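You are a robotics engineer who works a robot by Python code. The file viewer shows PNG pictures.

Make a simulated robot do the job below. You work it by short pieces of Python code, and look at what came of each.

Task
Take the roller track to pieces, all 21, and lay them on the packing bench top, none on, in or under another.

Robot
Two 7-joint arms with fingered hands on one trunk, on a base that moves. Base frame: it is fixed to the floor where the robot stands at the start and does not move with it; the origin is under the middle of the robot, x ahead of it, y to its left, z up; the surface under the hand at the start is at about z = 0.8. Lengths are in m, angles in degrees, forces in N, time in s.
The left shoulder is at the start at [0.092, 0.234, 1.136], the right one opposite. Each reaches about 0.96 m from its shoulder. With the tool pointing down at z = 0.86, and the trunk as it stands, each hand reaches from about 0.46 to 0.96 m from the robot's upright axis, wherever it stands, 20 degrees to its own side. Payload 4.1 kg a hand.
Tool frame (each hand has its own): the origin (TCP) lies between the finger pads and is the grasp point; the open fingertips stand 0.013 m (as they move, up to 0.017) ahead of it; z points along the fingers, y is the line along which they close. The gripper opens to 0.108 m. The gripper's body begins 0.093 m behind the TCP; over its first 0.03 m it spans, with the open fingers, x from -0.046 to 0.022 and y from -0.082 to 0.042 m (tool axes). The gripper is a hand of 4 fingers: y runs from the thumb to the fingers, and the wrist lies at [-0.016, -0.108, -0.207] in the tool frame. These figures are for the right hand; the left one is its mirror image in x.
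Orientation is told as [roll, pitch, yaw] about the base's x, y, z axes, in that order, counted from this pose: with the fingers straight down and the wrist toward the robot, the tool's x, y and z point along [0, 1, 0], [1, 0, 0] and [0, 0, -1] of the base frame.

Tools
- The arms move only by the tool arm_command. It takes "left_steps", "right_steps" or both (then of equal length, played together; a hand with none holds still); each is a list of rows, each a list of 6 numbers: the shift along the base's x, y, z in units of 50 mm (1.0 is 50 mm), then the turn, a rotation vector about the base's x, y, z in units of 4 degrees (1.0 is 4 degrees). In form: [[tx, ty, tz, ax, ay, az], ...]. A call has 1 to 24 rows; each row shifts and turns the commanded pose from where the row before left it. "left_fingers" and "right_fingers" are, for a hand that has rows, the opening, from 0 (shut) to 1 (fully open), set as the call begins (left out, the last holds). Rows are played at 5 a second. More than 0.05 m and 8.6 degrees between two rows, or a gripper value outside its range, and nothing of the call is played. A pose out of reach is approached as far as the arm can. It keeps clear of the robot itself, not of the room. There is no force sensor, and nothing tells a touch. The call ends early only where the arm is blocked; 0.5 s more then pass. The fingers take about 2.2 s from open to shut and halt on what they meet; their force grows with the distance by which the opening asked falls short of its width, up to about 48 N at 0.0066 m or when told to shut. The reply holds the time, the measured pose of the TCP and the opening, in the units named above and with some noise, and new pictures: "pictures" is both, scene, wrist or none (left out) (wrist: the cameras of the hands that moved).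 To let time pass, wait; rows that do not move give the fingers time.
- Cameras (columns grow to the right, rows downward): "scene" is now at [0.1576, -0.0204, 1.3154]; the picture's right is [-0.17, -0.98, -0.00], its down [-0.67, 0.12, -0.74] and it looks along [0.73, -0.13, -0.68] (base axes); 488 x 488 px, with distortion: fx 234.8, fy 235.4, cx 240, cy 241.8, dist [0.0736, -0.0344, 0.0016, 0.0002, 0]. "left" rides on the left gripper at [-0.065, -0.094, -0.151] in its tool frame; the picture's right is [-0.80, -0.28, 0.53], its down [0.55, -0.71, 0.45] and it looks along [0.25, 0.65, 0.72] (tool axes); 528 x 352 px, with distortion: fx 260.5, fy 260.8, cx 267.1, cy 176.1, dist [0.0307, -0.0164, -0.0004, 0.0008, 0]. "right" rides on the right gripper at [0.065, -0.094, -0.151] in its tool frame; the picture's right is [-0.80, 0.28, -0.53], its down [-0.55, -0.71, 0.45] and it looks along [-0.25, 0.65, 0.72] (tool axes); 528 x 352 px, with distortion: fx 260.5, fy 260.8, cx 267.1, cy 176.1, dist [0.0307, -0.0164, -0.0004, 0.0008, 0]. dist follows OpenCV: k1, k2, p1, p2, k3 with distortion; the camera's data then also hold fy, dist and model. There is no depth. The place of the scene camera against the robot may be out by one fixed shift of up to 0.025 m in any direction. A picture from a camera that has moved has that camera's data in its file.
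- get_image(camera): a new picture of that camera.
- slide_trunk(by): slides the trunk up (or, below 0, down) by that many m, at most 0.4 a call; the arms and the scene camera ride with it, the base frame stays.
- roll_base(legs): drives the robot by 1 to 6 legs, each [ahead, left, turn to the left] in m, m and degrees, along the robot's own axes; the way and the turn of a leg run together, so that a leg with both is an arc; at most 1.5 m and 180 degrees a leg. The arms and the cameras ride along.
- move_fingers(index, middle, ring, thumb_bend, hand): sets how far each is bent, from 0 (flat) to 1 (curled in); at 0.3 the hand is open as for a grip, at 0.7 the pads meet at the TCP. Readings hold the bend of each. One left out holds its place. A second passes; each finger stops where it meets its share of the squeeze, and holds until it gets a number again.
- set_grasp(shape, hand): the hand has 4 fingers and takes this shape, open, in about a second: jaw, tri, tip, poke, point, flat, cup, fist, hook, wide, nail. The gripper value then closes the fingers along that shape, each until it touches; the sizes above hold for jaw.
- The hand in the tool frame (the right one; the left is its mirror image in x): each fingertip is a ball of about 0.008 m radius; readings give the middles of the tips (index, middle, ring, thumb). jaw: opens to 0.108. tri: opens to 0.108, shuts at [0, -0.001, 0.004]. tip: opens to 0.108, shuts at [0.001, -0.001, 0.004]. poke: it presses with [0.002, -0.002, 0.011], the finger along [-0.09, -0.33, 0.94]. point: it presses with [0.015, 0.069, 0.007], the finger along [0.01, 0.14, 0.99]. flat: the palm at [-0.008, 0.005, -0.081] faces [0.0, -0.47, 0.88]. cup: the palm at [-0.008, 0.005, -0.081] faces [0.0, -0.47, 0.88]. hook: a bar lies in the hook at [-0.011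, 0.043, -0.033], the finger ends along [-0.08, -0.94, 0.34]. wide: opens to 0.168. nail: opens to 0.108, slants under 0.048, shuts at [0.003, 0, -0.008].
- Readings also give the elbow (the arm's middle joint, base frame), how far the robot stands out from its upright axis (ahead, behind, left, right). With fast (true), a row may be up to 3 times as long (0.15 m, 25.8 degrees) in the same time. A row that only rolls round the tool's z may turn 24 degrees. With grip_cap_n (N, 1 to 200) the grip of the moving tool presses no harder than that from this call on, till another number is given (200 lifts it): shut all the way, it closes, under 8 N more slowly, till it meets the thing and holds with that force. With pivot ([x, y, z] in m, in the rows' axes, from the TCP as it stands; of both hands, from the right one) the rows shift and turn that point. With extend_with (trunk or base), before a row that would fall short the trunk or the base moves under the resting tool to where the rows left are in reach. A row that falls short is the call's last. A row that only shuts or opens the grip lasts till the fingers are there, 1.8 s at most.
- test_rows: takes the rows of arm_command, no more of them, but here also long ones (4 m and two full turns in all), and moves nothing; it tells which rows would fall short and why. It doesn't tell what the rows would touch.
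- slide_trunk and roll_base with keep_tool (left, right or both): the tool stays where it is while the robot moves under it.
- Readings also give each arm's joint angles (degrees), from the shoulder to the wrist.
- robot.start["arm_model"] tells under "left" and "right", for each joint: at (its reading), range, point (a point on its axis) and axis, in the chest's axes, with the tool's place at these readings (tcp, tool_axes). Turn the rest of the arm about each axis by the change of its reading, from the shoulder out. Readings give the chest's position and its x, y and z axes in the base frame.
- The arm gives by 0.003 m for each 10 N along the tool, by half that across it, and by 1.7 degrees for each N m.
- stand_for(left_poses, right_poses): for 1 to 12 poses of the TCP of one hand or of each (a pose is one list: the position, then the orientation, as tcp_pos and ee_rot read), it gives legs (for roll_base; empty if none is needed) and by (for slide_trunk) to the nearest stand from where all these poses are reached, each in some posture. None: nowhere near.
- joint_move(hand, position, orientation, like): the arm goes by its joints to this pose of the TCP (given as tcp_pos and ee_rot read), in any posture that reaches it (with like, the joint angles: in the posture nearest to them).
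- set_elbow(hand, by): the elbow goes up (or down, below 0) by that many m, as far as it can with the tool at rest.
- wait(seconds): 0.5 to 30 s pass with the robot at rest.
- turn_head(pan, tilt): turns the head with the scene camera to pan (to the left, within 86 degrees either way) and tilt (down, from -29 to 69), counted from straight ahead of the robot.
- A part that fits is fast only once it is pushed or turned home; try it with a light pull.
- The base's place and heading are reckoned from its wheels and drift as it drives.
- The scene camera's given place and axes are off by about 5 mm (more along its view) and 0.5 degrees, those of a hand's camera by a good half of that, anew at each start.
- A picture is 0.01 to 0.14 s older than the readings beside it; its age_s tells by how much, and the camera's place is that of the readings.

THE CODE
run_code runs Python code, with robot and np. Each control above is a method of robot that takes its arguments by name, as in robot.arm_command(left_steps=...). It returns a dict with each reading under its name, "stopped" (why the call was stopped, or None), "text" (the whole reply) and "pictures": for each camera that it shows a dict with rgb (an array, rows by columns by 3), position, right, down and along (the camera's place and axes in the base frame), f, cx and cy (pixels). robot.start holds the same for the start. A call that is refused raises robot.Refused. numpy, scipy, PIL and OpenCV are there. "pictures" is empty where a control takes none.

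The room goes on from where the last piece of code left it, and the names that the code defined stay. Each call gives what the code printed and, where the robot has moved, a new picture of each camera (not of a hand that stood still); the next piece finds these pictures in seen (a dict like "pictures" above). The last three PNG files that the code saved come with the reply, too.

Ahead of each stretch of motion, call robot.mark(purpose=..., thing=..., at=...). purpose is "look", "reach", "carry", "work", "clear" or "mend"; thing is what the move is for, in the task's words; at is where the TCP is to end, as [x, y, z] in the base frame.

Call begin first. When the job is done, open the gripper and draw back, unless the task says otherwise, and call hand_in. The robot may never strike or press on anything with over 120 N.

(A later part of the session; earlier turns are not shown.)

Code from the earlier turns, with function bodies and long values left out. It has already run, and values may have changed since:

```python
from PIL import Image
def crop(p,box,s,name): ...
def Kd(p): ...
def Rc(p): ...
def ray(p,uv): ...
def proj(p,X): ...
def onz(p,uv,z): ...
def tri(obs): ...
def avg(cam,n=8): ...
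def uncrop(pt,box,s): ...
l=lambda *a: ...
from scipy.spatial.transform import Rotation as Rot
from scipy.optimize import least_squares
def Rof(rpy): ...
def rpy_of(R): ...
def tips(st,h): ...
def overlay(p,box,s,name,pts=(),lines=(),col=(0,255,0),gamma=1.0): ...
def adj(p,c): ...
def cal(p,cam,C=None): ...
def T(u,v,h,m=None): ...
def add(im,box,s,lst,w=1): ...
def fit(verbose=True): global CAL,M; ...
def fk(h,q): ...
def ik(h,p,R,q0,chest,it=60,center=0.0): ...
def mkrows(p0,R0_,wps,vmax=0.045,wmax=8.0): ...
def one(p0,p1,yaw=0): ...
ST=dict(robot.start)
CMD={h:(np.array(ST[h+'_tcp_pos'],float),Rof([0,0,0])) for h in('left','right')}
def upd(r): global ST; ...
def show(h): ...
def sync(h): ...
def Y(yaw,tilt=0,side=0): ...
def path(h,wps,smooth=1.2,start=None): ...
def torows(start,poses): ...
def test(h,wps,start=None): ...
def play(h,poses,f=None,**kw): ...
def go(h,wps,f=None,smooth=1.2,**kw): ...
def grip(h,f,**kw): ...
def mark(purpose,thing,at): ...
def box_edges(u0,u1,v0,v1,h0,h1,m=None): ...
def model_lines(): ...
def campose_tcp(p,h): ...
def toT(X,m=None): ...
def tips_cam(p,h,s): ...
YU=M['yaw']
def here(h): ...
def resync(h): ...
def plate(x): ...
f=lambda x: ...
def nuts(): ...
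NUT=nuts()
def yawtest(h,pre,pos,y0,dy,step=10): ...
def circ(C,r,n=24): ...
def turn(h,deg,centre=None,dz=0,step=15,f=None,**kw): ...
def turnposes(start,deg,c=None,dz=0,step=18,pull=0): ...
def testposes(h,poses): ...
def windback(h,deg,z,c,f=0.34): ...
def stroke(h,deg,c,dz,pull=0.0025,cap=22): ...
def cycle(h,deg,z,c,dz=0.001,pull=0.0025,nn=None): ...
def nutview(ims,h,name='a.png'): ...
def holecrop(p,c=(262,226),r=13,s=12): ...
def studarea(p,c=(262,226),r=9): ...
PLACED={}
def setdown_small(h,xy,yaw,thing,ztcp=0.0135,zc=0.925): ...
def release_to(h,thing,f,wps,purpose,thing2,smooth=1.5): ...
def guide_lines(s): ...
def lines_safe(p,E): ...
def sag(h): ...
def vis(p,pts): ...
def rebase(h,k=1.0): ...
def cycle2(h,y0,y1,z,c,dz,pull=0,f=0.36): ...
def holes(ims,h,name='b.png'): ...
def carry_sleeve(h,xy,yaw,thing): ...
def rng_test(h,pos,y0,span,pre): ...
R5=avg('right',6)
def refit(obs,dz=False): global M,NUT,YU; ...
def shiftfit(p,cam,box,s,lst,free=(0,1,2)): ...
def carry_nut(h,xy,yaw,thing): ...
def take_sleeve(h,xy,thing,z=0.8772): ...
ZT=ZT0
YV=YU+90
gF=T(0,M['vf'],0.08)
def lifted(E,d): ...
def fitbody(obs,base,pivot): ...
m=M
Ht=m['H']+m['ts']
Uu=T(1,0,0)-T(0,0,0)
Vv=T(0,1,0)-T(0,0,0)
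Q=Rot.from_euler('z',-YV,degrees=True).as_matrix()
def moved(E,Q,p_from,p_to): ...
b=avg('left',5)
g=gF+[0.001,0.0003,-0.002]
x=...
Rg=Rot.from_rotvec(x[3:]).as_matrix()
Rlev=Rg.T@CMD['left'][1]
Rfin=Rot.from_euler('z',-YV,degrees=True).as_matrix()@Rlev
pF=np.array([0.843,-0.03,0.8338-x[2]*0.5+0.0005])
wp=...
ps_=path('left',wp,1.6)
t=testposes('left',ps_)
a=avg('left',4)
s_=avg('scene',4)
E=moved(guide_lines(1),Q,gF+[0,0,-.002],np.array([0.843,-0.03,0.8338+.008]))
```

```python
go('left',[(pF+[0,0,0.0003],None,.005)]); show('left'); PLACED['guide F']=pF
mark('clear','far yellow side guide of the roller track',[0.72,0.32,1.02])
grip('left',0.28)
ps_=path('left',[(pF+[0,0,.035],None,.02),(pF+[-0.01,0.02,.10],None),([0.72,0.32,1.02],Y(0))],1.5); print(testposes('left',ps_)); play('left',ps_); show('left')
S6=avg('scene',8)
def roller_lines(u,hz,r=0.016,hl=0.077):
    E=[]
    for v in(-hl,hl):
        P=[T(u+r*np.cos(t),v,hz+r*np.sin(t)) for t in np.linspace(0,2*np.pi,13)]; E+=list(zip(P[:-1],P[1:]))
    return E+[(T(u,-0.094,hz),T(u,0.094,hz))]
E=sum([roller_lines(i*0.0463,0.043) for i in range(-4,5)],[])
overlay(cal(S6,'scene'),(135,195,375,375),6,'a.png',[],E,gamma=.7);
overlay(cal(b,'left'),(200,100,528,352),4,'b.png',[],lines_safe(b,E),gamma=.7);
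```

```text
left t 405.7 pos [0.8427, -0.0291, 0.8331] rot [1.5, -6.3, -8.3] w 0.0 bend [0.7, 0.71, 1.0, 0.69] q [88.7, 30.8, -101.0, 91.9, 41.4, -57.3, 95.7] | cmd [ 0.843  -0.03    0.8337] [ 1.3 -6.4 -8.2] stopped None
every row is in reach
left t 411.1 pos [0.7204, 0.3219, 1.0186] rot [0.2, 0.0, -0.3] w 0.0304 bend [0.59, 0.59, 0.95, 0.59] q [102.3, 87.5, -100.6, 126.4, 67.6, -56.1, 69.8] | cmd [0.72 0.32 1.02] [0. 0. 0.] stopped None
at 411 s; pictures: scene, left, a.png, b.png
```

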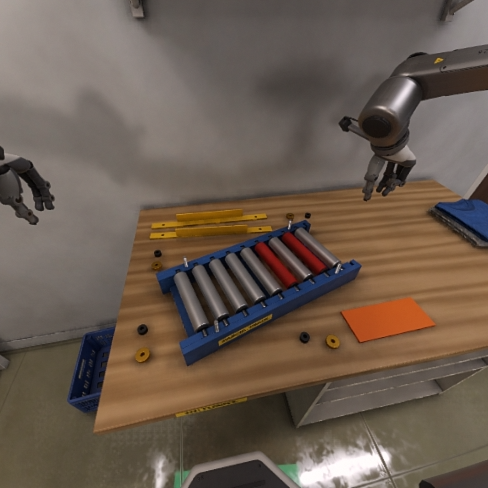

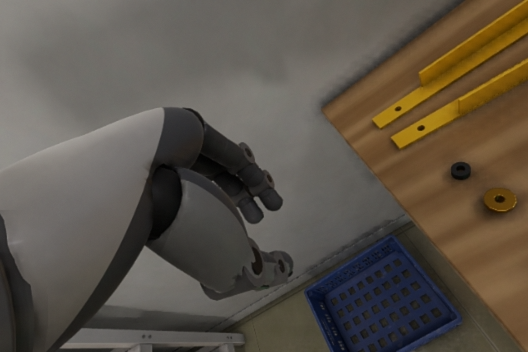

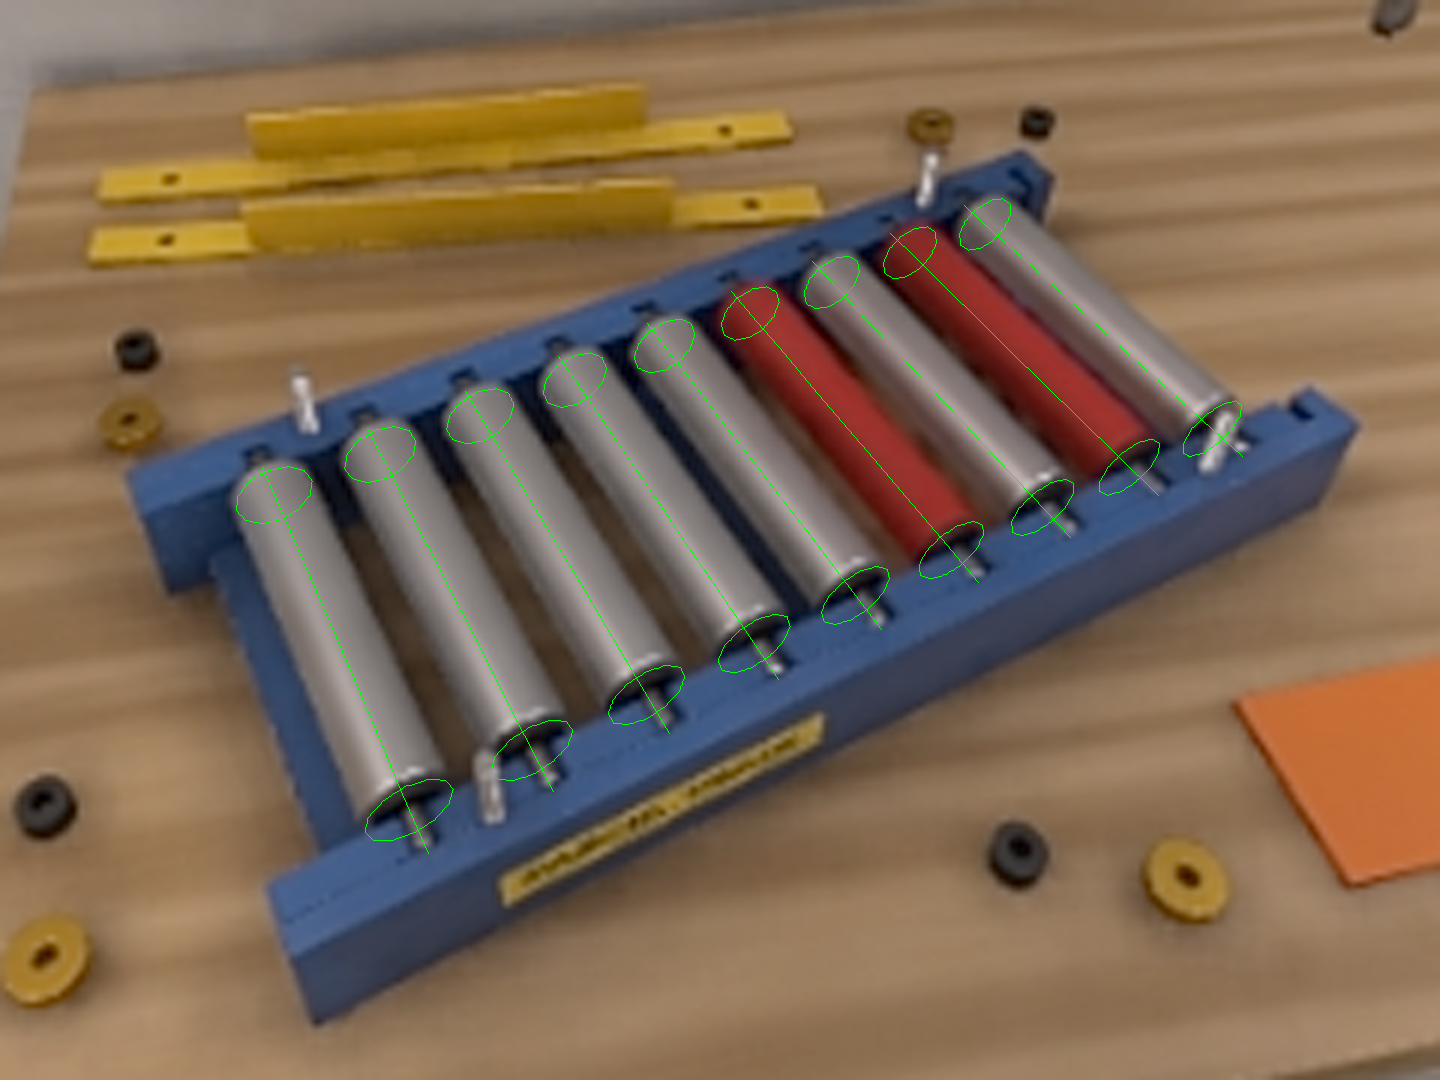

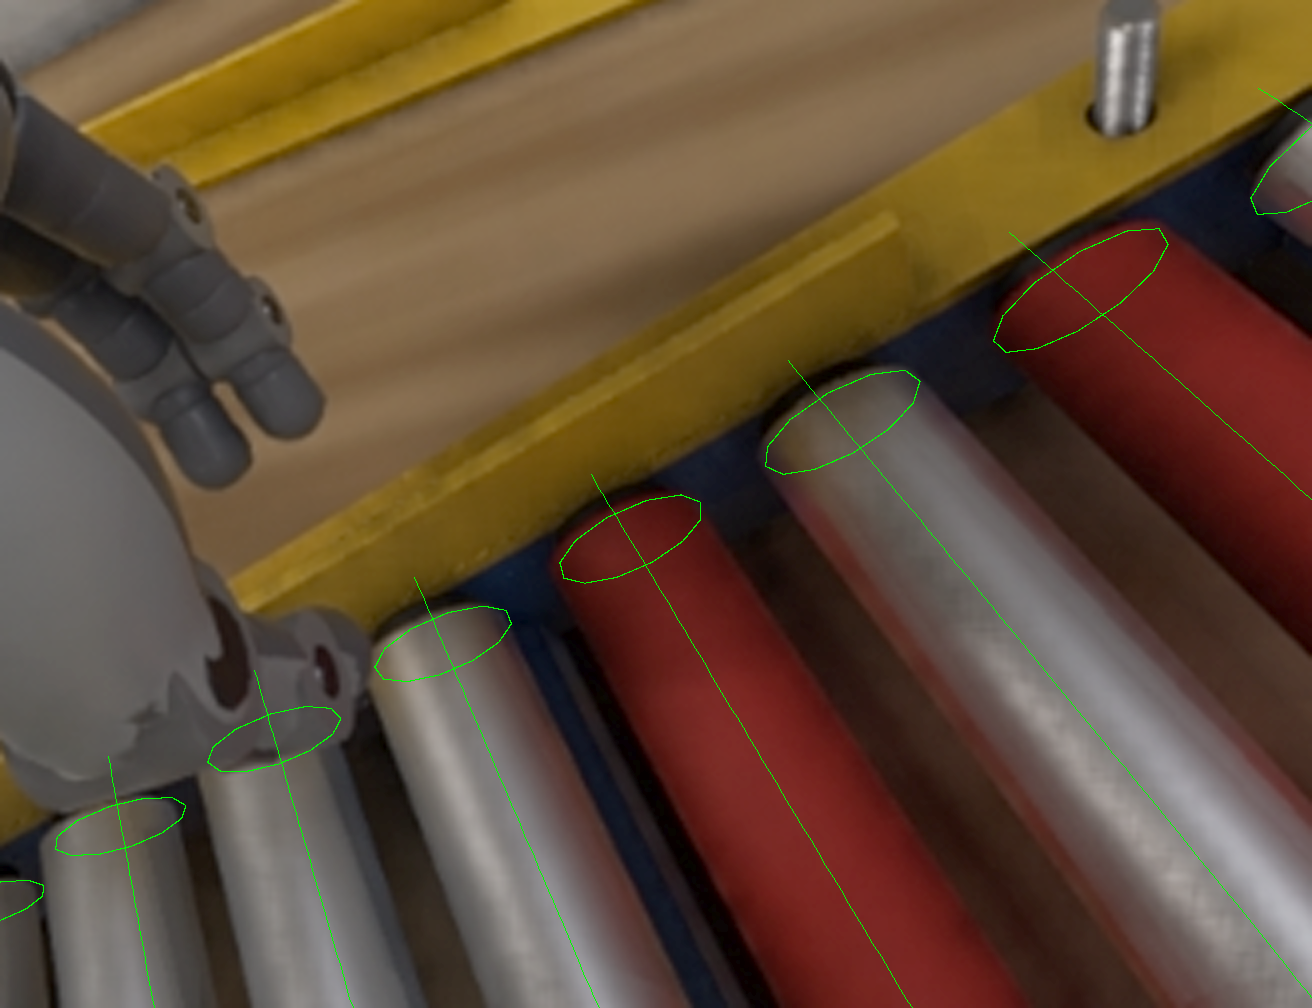

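```python
def onv(p,uv,v):
    o=np.array(p['position']); d=ray(p,uv); t=(v-toT(o)[1])/(d@Vv); return toT(o+t*d)
c=cal(R5,'right')
print('right tie top outer',onv(c,uncrop((185,325),(100,60),5),-M['Wi']).round(4),'bottom',onv(c,uncrop((168,372),(100,60),5),-M['Wi']).round(4))
c=cal(S6,'scene')
print('left tie top outer',onv(c,uncrop((210,556),(135,195),6),M['Wi']).round(4))
c=cal(b,'left')
print('middle tie',onv(c,uncrop((540,627),(200,100),4),M['Wi']).round(4))
HZ=0.0445; PITCH=0.0463
def rgrasp(i,tilt=32):
    R=Y(YU,tilt); return T(i*PITCH,0,HZ)-0.002*R[:,2],R
SLOTS=[(0.755,-0.725),(0.755,-0.66),(0.755,-0.595),(0.755,-0.53),(0.755,-0.465),(0.525,-0.77),(0.525,-0.705),(0.525,-0.64),(0.525,-0.575)]
for i,sl in zip(range(4,-5,-1),SLOTS):
    g,R=rgrasp(i); t=np.array([*sl,ZT+0.018])
    print(i,test('right',[(g-0.05*R[:,2],R),(g,R),(g+[0,0,.07],R),(t+[0,0,.09],Y(-90)),(t,Y(-90))])[:200])
Sc=cal(S6,'scene')
print('plate',[onz(Sc,uv,ZT+.006).round(3) for uv in[(340,312),(412,298),(435,325),(360,343)]])
print('shirts',[onz(Sc,uv,ZT).round(3) for uv in[(430,210),(476,246)]])
```

```text
right tie top outer [ 0.2145 -0.0835  0.0127] bottom [ 0.2152 -0.0835 -0.0075]
left tie top outer [-0.216   0.0835  0.0135]
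middle tie [0.0133 0.0835 0.0071]
4 every row is in reach
3 every row is in reach
2 every row is in reach
1 every row is in reach
0 every row is in reach
-1 every row is in reach
-2 every row is in reach
-3 every row is in reach
-4 every row is in reach
plate [array([ 0.504, -0.302,  0.813]), array([ 0.514, -0.492,  0.813]), array([ 0.444, -0.493,  0.813]), array([ 0.431, -0.309,  0.813])]
shirts [array([ 0.843, -0.814,  0.807]), array([ 0.655, -0.811,  0.807])]
at 411 s; pictures: scene
```

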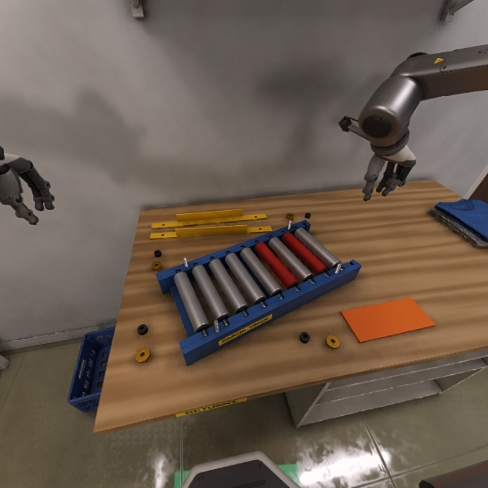

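```python
print(rebase('right',0.8))
g,R=rgrasp(4); pre=g-0.035*R[:,2]
mark('reach','roller 1 of the roller track',pre)
go('right',[(g-0.07*R[:,2],R),(pre,R,.02)],f=0.38,smooth=1.5); show('right'); print(sag('right'),ST['right_fingertips'])
b=avg('right',5)
E=sum([roller_lines(i*PITCH,HZ,0.0162) for i in range(2,5)],[])
overlay(cal(b,'right'),(0,60,400,352),4,'a.png',vis(b,list(NUT.values())),lines_safe(b,E),gamma=.7);
overlay(cal(avg('scene',4),'scene'),(260,170,380,290),8,'b.png',[],E,gamma=.7);
```

```text
[-0.8 -1.3 -1.9]
right t 413.2 pos [0.6891, -0.3312, 0.8826] rot [0.0, 32.1, -71.4] w 0.042 bend [0.55, 0.55, 0.95, 0.55] q [100.2, 73.9, -116.4, 90.9, -73.7, 64.2, -80.4] | cmd [ 0.6891 -0.3298  0.8829] [ -0.   32.  -71.5] stopped None
[-0.00052518  0.0014051   0.00059665] [[0.0091, 0.029, 0.0045], [-0.0081, 0.028, 0.0042], [-0.0268, -0.0065, -0.0594], [-0.0013, -0.0271, 0.0031]]
at 413 s; pictures: scene, right, a.png, b.png
```

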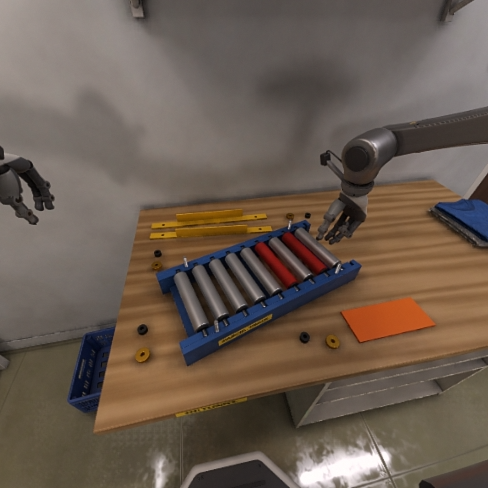

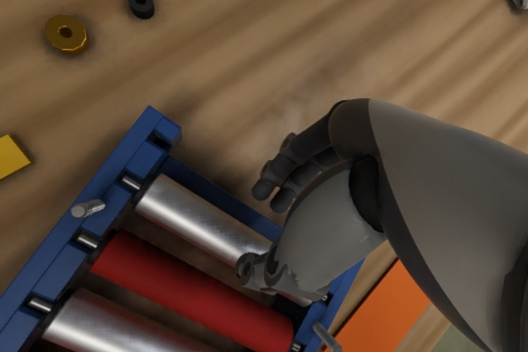

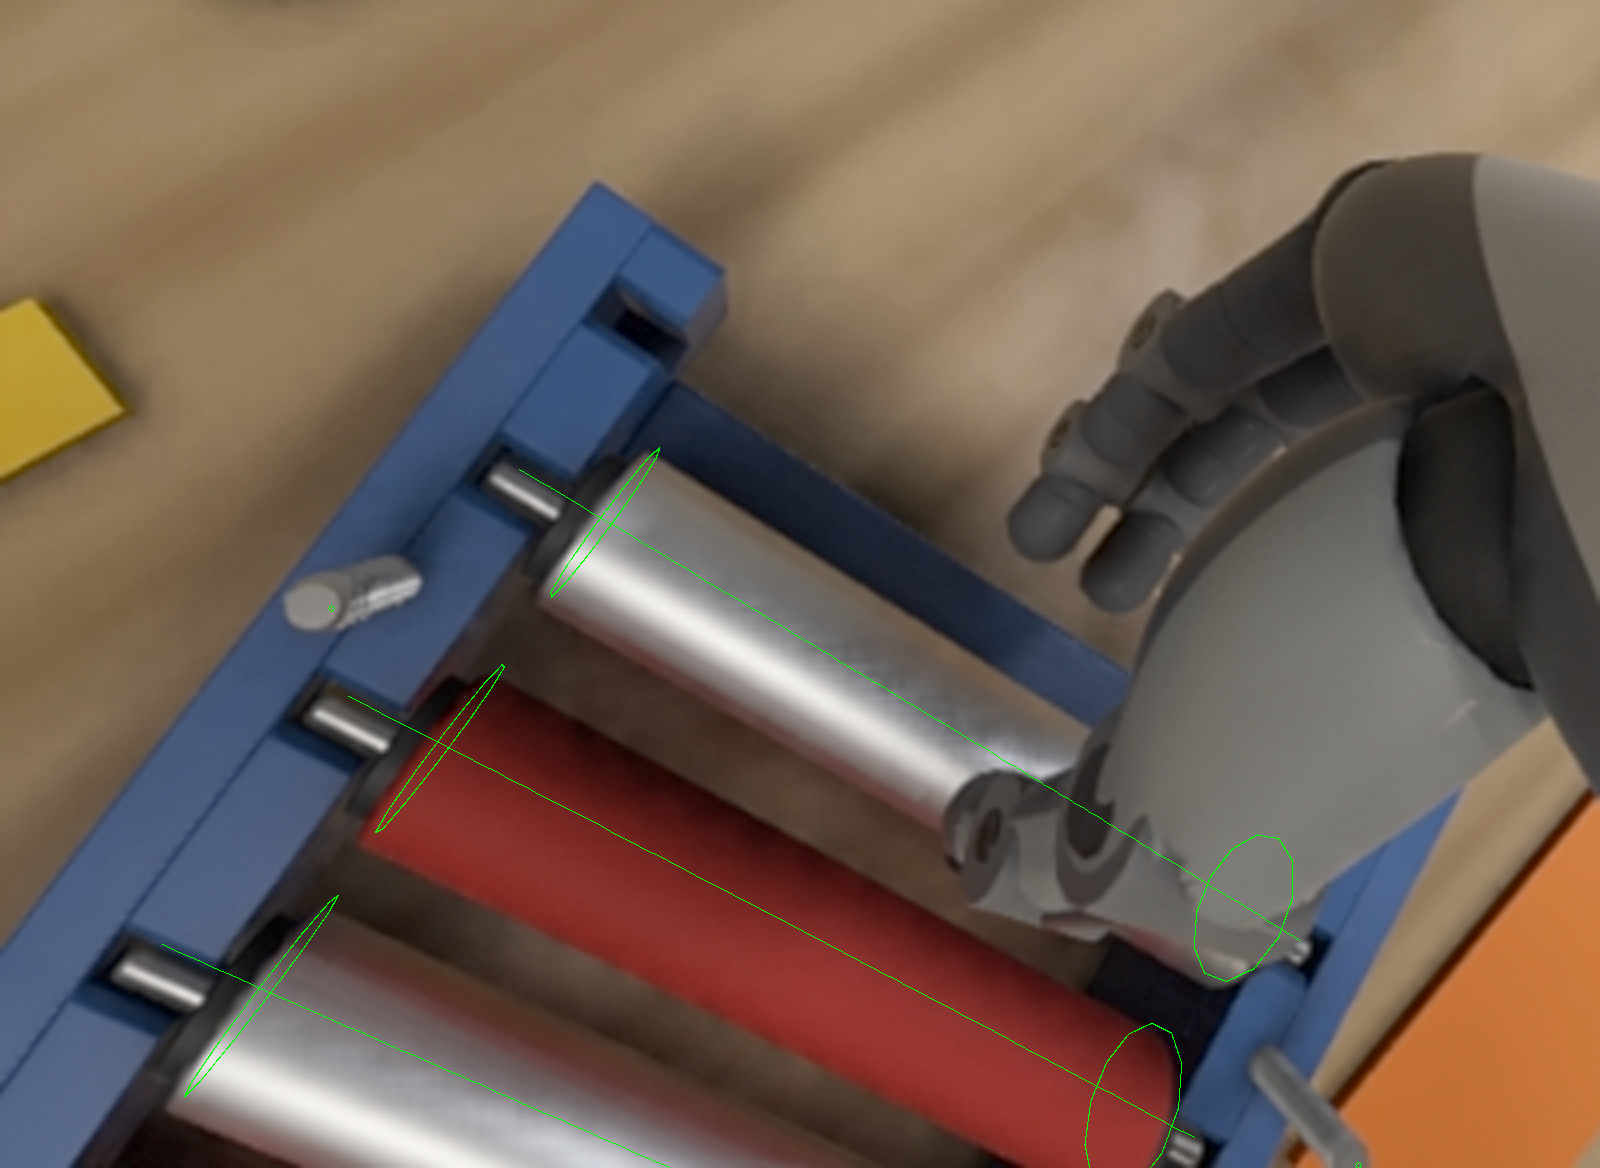

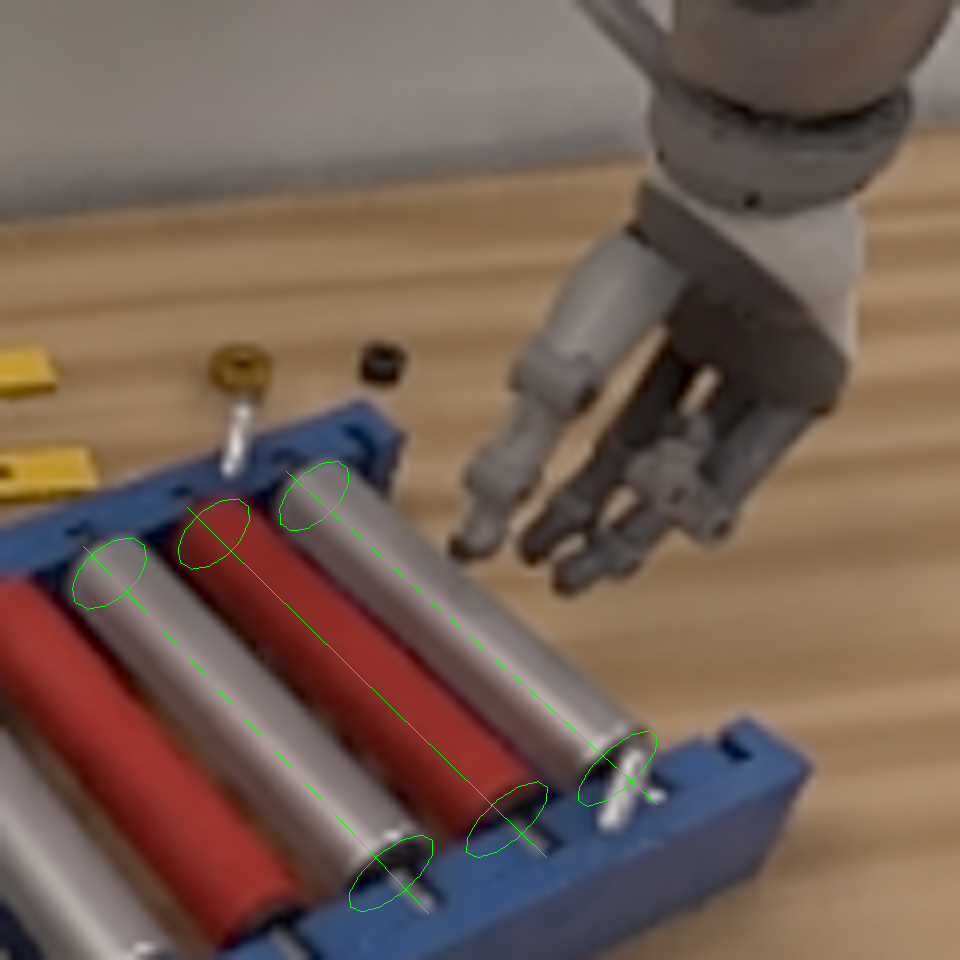

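```python
d=shiftfit(b,'right',(0,60),4,[('uk,vk,hk',(314,604)),('uk,vk,H',(397,580)),('L,Wo,H',(597,181)),('L,Wi,H',(724,271)),('uk,-vk,H',(1268,1062))])
hand=campose_tcp(b,'right')[0]-d; print(hand,CMD['right'][0])
c=cal(b,'right')
for i,pt in((4,(530,493)),(3,(355,727)),(2,(160,982))): print(i,(toT(onz(c,uncrop(pt,(0,60),4),ZT+HZ+d[2])-d)-[i*PITCH,0,0]).round(4))
```

```text
[1.4 0.5 1.6] [ 0.4  0.1 -0.5 -0.3 -0.  -0.   0.5 -0.2 -0.6  0.5]
[ 0.688709   -0.3316802   0.88038304] [ 0.68907188 -0.32977767  0.88286496]
4 [-0.0024  0.0885  0.0445]
3 [-0.0033  0.0885  0.0445]
2 [-0.0042  0.0892  0.0445]
at 413 s; pictures: none, as the robot has not moved
```

```python
HZ=0.046; PITCH=0.046
CMD['right']=(0.6*hand+0.4*CMD['right'][0],CMD['right'][1])
g,R=rgrasp(4)
mark('reach','roller 1 of the roller track',g)
go('right',[(g,R,.012)]); show('right'); print(sag('right'))
b=avg('right',3)
grip('right',0,grip_cap_n=20); show('right'); print(ST['right_fingertips'])
a=avg('right',3)
if 0.024<ST['right_gripper_width']<0.036:
    mark('carry','roller 1 of the roller track',g+[0,0,.05])
    go('right',[(g+[0,0,.02],None,.01),(g+[0,0,.05],None,.025)]); show('right'); print(ST['right_fingertips'])
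c_=avg('right',3)
Image.fromarray(np.hstack([overlay(x,(100,120,360,340),2.2,None,gamma=.7) for x in(b,a,c_)])).save('a.png')
overlay(cal(avg('scene',4),'scene'),(260,170,380,290),8,'b.png',[],roller_lines(4*PITCH,HZ+.05),gamma=.7);
```

```text
right t 414.3 pos [0.6816, -0.3119, 0.8561] rot [-0.2, 32.2, -71.4] w 0.0421 bend [0.55, 0.55, 0.95, 0.55] q [98.3, 71.7, -116.6, 93.1, -75.8, 61.5, -76.0] | cmd [ 0.6828 -0.3111  0.8547] [  0.   32.  -71.5] stopped None
[ 0.00057746  0.00048452 -0.00043939]
right t 416.0 pos [0.6816, -0.3119, 0.8562] rot [0.0, 32.1, -71.5] w 0.0277 bend [0.6, 0.6, 1.0, 0.6] q [98.4, 71.7, -116.6, 93.1, -75.8, 61.5, -76.0] | cmd [ 0.6828 -0.3111  0.8547] [  0.   32.  -71.5] stopped None
[[0.01, 0.0209, 0.004], [-0.0085, 0.0206, 0.0043], [-0.0271, -0.0063, -0.0682], [-0.0014, -0.0208, 0.0036]]
right t 417.5 pos [0.6831, -0.3119, 0.9073] rot [0.0, 32.1, -71.5] w 0.0274 bend [0.6, 0.6, 1.0, 0.6] q [102.3, 74.2, -114.6, 93.4, -73.9, 67.2, -77.5] | cmd [ 0.6828 -0.3111  0.9047] [  0.   32.  -71.5] stopped None
[[0.01, 0.0209, 0.004], [-0.0085, 0.0206, 0.0043], [-0.0269, -0.0041, -0.0707], [-0.0014, -0.0208, 0.0036]]
at 417 s; pictures: scene, right, a.png, b.png
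```

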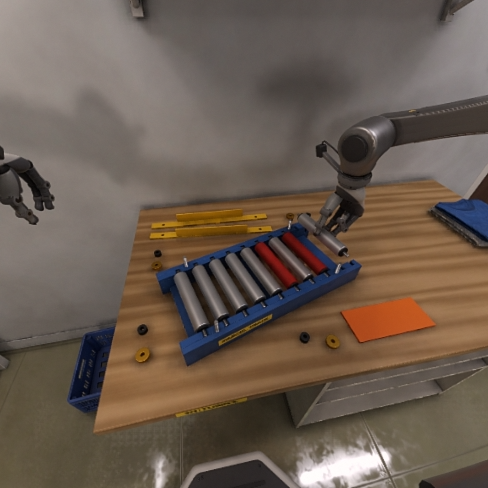

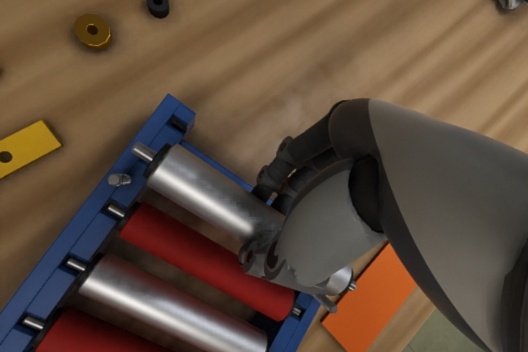

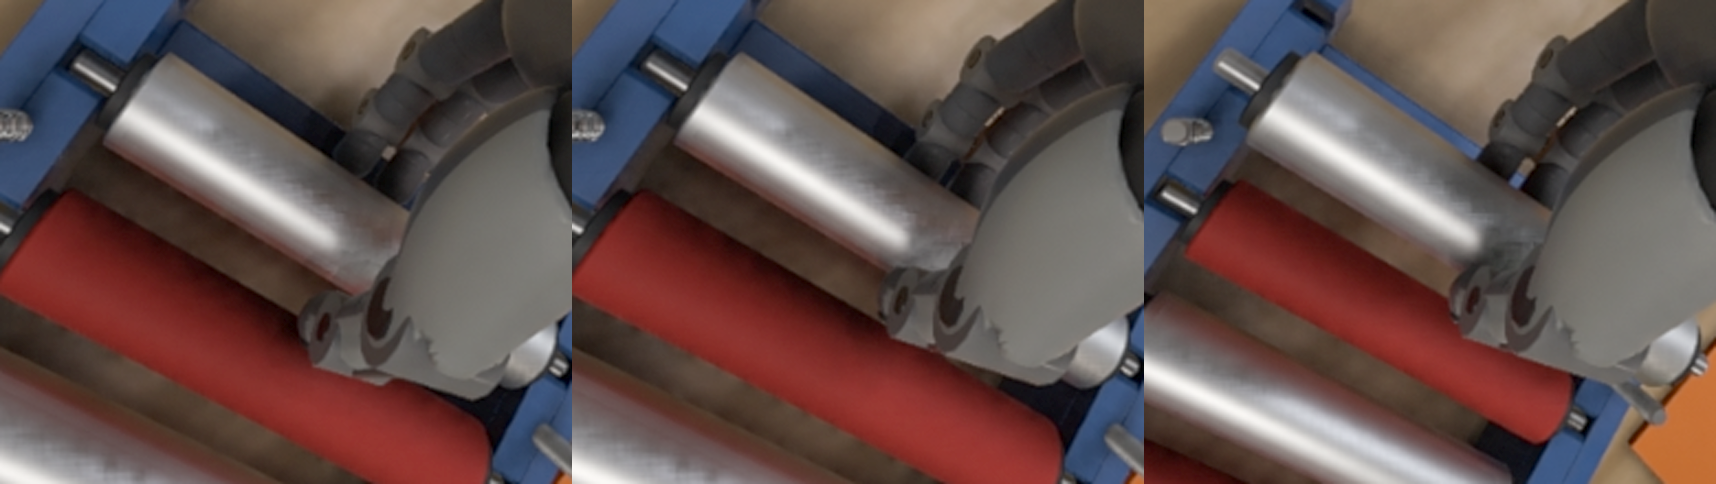

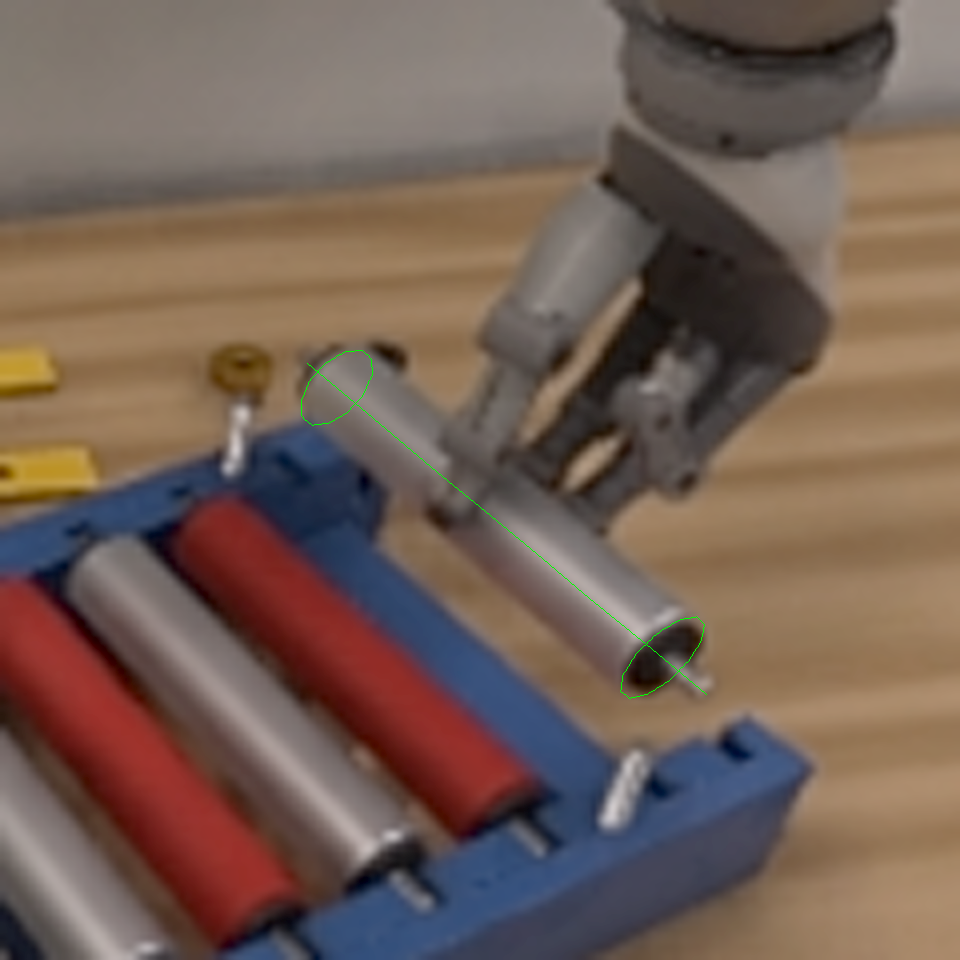

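```python
SLOTS=[(0.755,-0.72),(0.755,-0.655),(0.755,-0.59),(0.755,-0.525),(0.755,-0.46),(0.525,-0.765),(0.525,-0.70),(0.525,-0.635),(0.525,-0.57)]
def carry_roller(sl,thing,z=0.8250,pre=()):
    t=np.array([*sl,z]); p0=CMD['right'][0]
    wp=list(pre)+[(np.r_[0.25*t[:2]+0.75*p0[:2],0.925],Y(YU-4,24)),(t+[0,0,.085],Y(-90)),(t+[0,0,.015],None,.035),(t,None,.007)]
    ps_=path('right',wp,1.6); tt=testposes('right',ps_)
    if not tt.startswith('every'): print(tt); raise RuntimeError(tt)
    mark('carry',thing,t); play('right',ps_); show('right'); print('sag',sag('right').round(4),ST['right_fingertips']); return t
t=carry_roller(SLOTS[0],'roller 1 of the roller track')
a=avg('right',4)
Image.fromarray(np.hstack([overlay(x,(100,120,380,340),3,None,gamma=.7) for x in(c_,a)])).save('a.png')
overlay(cal(avg('scene',4),'scene'),(370,160,488,290),8,'b.png',gamma=.7);
```

```text
right t 421.9 pos [0.7552, -0.7206, 0.8277] rot [-0.1, 0.1, -89.7] w 0.0264 bend [0.6, 0.61, 1.0, 0.6] q [82.5, 68.7, -120.4, 40.7, -85.9, 59.5, -95.4] | cmd [ 0.755 -0.72   0.825] [  0.   0. -90.] stopped None
sag [ 0.      0.0006 -0.0016] [[0.0092, 0.0215, 0.0044], [-0.0096, 0.0203, 0.0037], [-0.0269, -0.0041, -0.0707], [-0.0014, -0.0208, 0.0036]]
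at 422 s; pictures: scene, right, a.png, b.png
```

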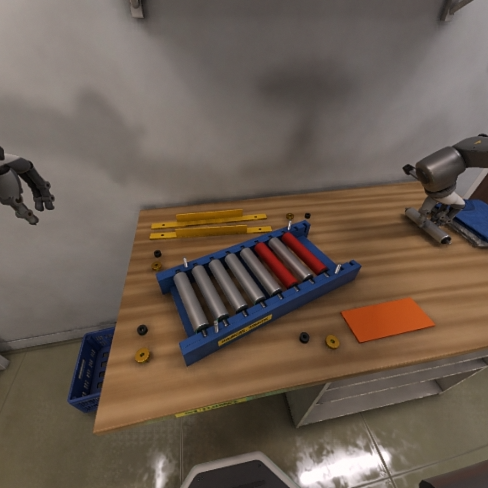

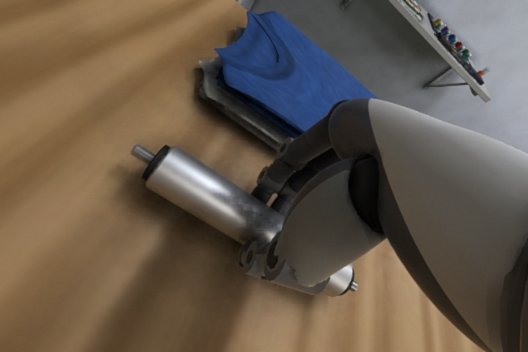

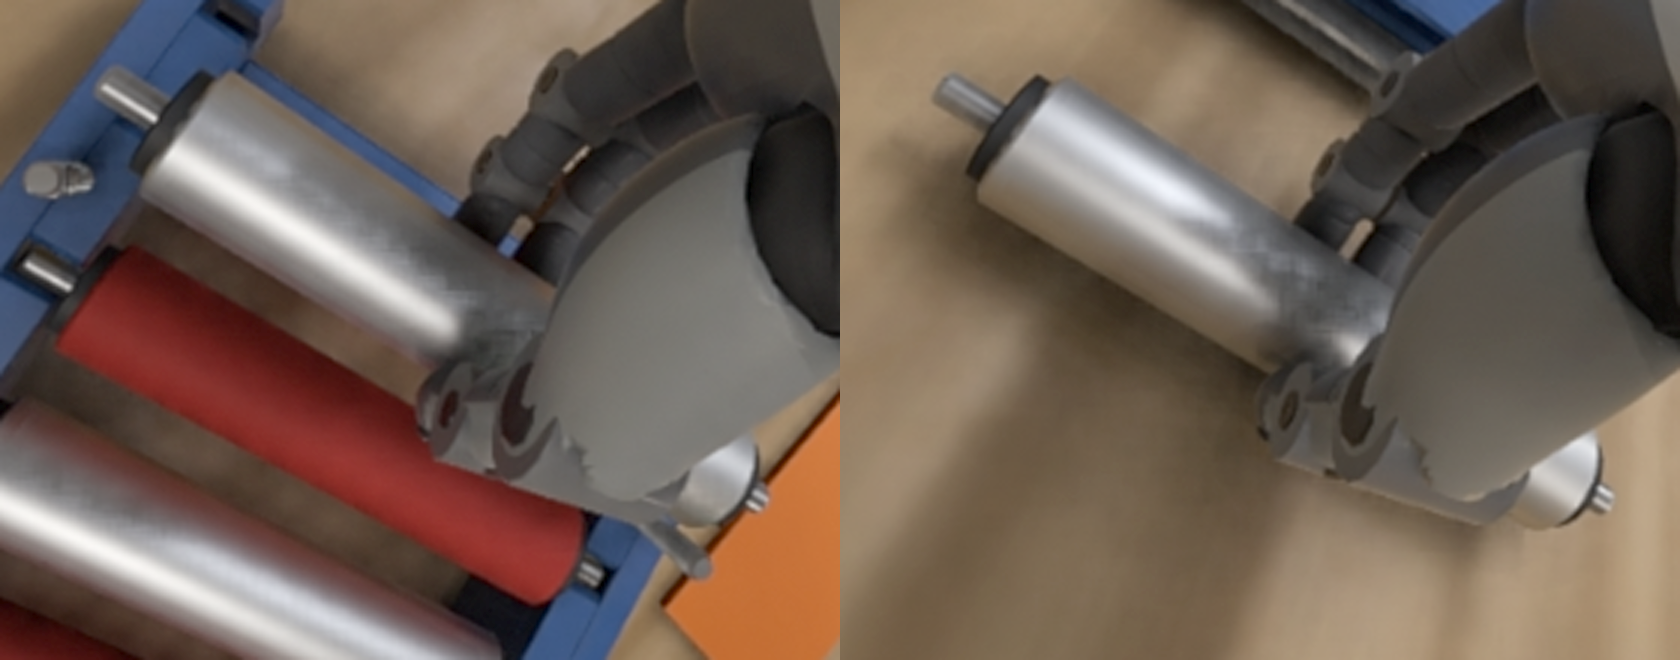

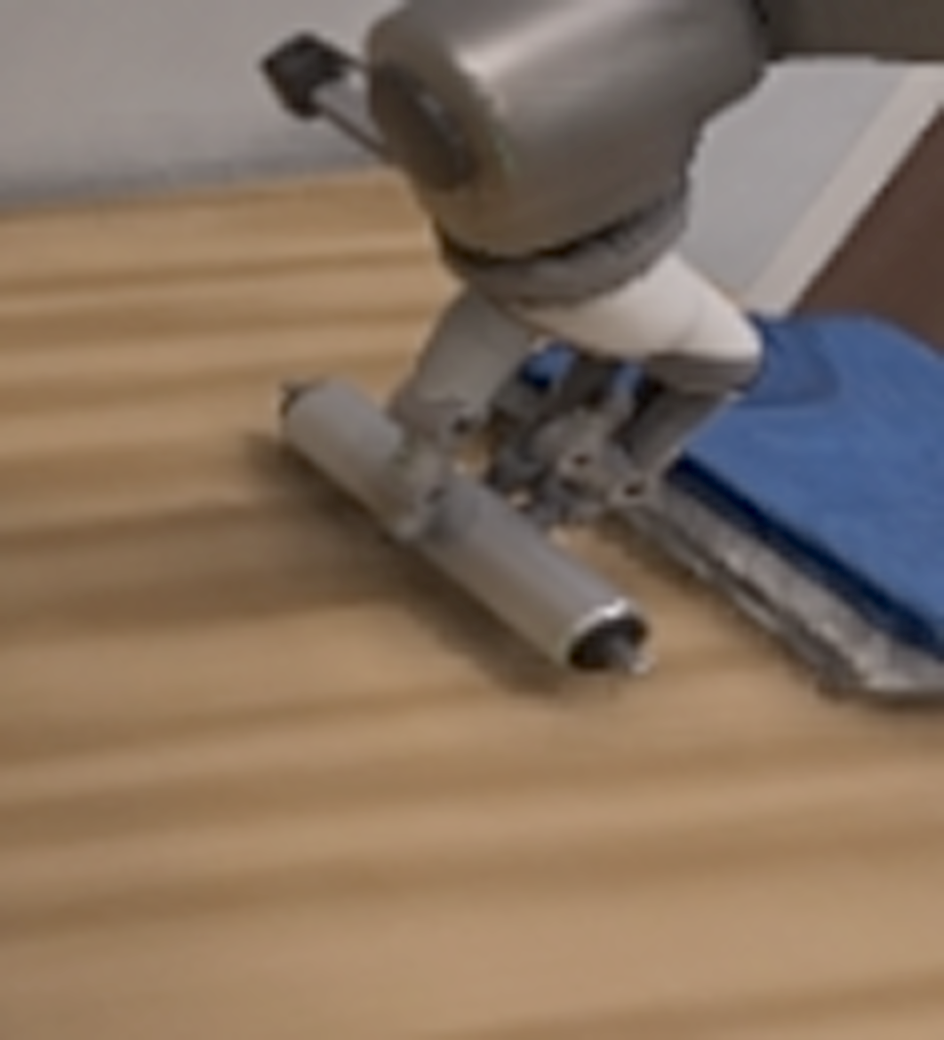

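```python
play('right',[(t-[0,0,.001],Y(-90)),(t-[0,0,.002],Y(-90))]); show('right')
a1=avg('right',3)
mark('clear','roller 1 of the roller track',t+[0,0,.05])
grip('right',0.38); show('right')
a2=avg('right',3)
Image.fromarray(np.hstack([overlay(x,(100,120,380,340),2,None,gamma=.7) for x in(a,a1,a2)])).save('a.png')
```

```text
right t 422.8 pos [0.7554, -0.7189, 0.8246] rot [-0.2, 0.1, -89.7] w 0.0263 bend [0.61, 0.6, 1.0, 0.6] q [82.3, 68.5, -120.3, 40.4, -85.8, 59.4, -95.5] | cmd [ 0.755 -0.72   0.823] [  0.   0. -90.] stopped None
right t 424.3 pos [0.7552, -0.7192, 0.8246] rot [-0.2, 0.1, -89.7] w 0.0417 bend [0.55, 0.55, 0.96, 0.54] q [82.2, 68.5, -120.3, 40.3, -85.8, 59.4, -95.6] | cmd [ 0.755 -0.72   0.823] [  0.   0. -90.] stopped None
at 424 s; pictures: scene, right, a.png
```

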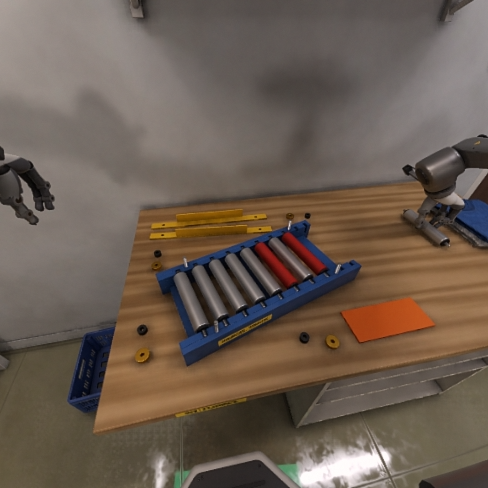

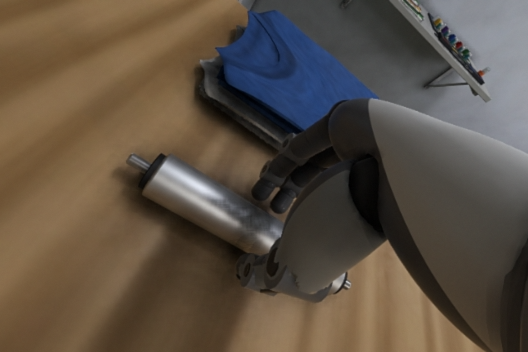

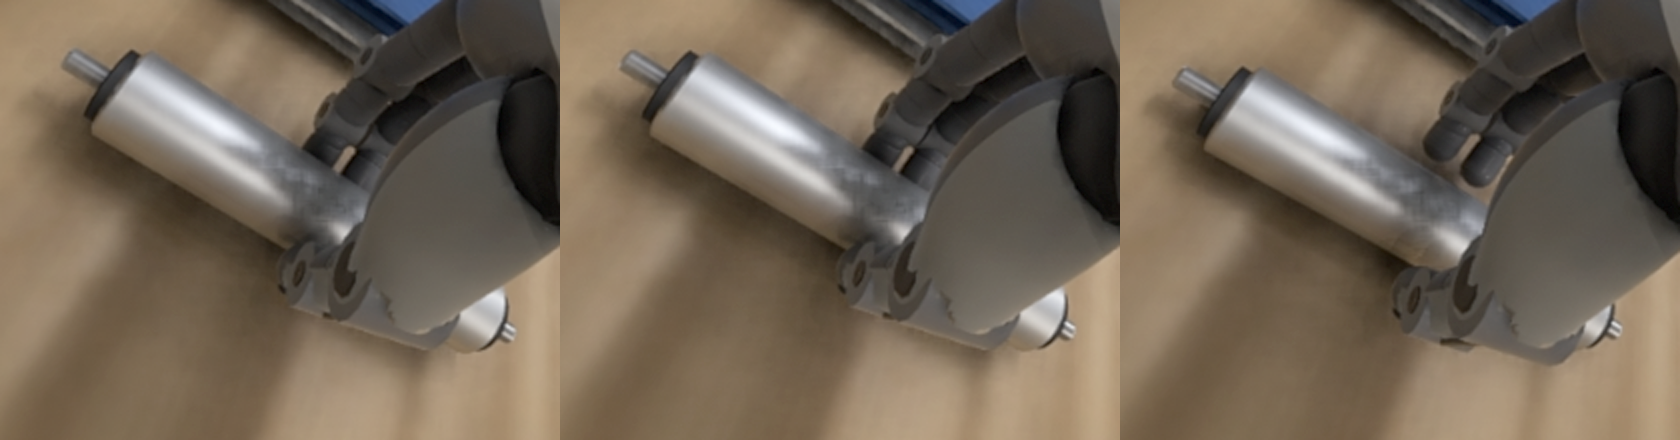

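```python
Image.fromarray(np.hstack([np.vstack([overlay(x,(120,135,180,195),8,None,gamma=.7),overlay(x,(315,255,375,315),8,None,gamma=.7)]) for x in(c_,a1,a2)])).save('a.png')
```

```text
at 424 s; pictures: a.png
```

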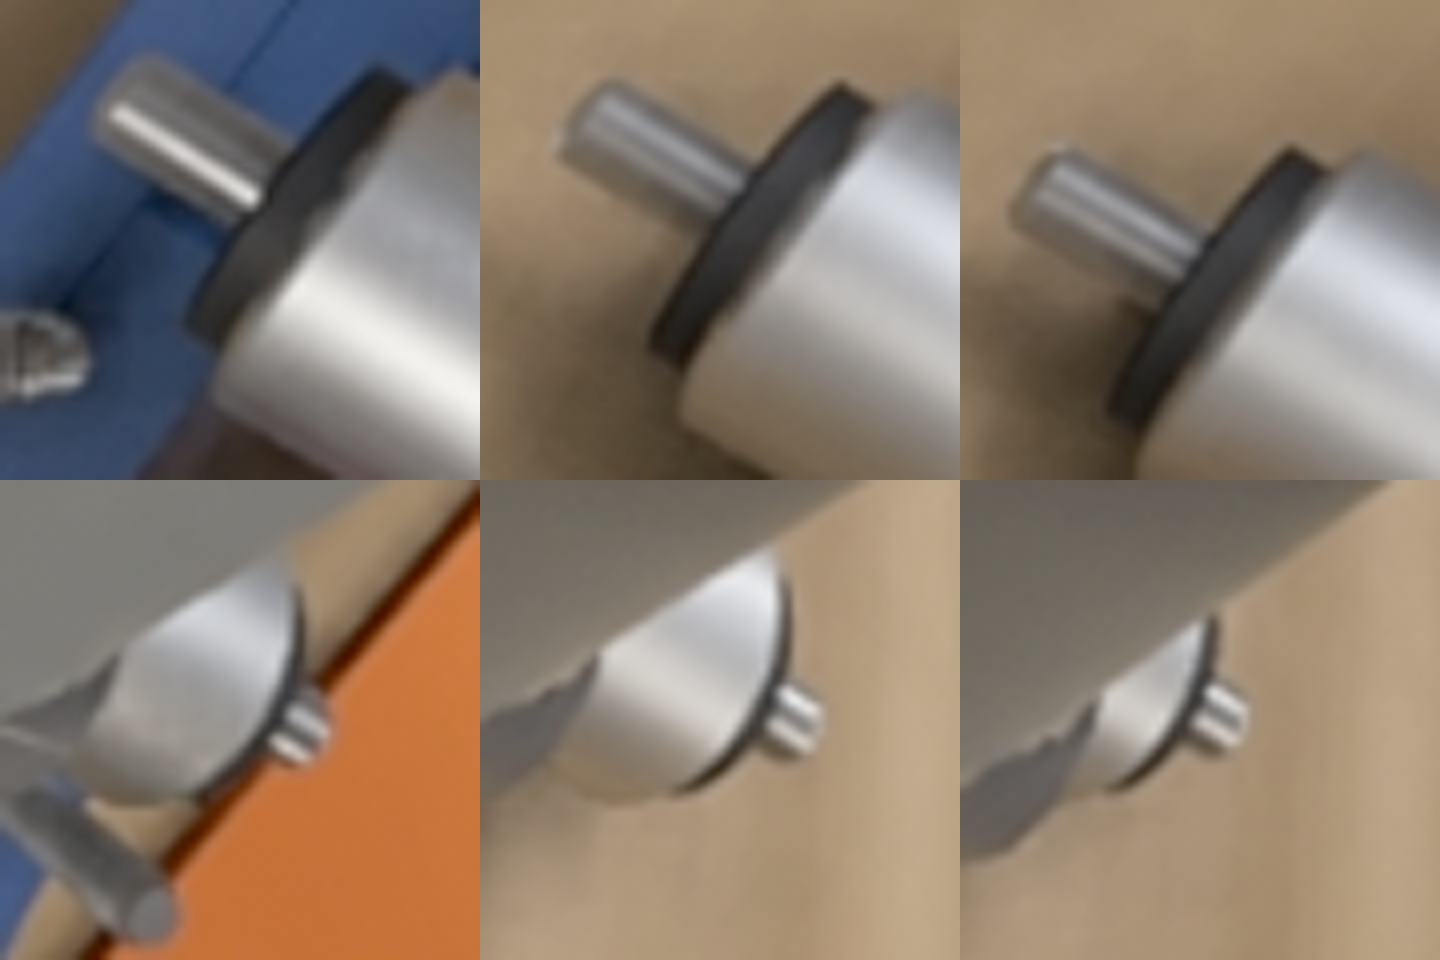

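```python
for nm,p,e1,e2 in(('lifted',c_,(118,85),(308,262)),('held',a1,(103,113),(322,250)),('released',a2,(75,178),(268,252))):
    c=cal(p,'right'); u1=uncrop(e1,(120,135),8); u2=uncrop(e2,(315,255),8)
    pt,Rt=campose_tcp(p,'right')
    for L_ in(0.188,0.191):
        z=least_squares(lambda z:np.linalg.norm(onz(c,u1,z[0])-onz(c,u2,z[0]))-L_,[0.82]).x[0]
        A=onz(c,u1,z);B=onz(c,u2,z); print(nm,L_,A.round(4),B.round(4),'centre in tool',(Rt.T@((A+B)/2-pt)).round(4),'tcp',pt.round(4))
```

```text
lifted 0.188 [ 0.7762 -0.2813  0.9064] [ 0.5974 -0.3395  0.9064] centre in tool [ 0.0033 -0.0015  0.0003] tcp [ 0.6841 -0.3128  0.9059]
lifted 0.191 [ 0.7767 -0.2811  0.9036] [ 0.5951 -0.3403  0.9036] centre in tool [0.0023 0.     0.0027] tcp [ 0.6841 -0.3128  0.9059]
held 0.188 [ 0.8515 -0.7177  0.8264] [ 0.6636 -0.7213  0.8264] centre in tool [ 0.0026 -0.0022 -0.0003] tcp [ 0.755  -0.7217  0.826 ]
held 0.191 [ 0.8521 -0.7191  0.824 ] [ 0.6611 -0.7228  0.824 ] centre in tool [ 0.0017 -0.0007  0.0021] tcp [ 0.755  -0.7217  0.826 ]
released 0.188 [ 0.8512 -0.7162  0.8191] [ 0.6633 -0.7225  0.8191] centre in tool [ 0.0025 -0.0027  0.0069] tcp [ 0.7548 -0.722   0.826 ]
released 0.191 [ 0.8517 -0.7176  0.8166] [ 0.6608 -0.724   0.8166] centre in tool [ 0.0015 -0.0012  0.0094] tcp [ 0.7548 -0.722   0.826 ]
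at 424 s; pictures: none, as the robot has not moved
```

```python
def to_roller(i,thing,rise=0.06):
    p0=CMD['right'][0]; g,R=rgrasp(i); pre=g-0.035*R[:,2]
    wp=[(p0+[0,0,.025],None,.015),(p0+[0,0,.10],None),(g-0.085*R[:,2],R),(pre,R,.025)]
    ps_=path('right',wp,1.5); tt=testposes('right',ps_)
    if not tt.startswith('every'): print(tt); raise RuntimeError(tt)
    mark('reach',thing,pre); play('right',ps_); show('right'); print('sag',sag('right').round(4))
    b=avg('right',4)
    E=sum([roller_lines(k*PITCH,HZ,0.0162) for k in range(max(-4,i-1),i+1)],[])
    overlay(cal(b,'right'),(60,100,380,352),4,'a.png',vis(b,list(NUT.values())),lines_safe(b,E),gamma=.7)
    return b
b=to_roller(3,'roller 2 of the roller track')
overlay(avg('scene',4),(330,170,488,350),6,'b.png',gamma=.7);
```

```text
right t 428.7 pos [0.6758, -0.2864, 0.886] rot [0.4, 31.9, -71.0] w 0.042 bend [0.55, 0.55, 0.95, 0.53] q [101.9, 71.6, -115.5, 96.1, -75.5, 64.3, -72.4] | cmd [ 0.6741 -0.285   0.8844] [ -0.   32.  -71.5] stopped None
sag [-0.002   0.0016 -0.0017]
at 429 s; pictures: scene, right, a.png, b.png
```

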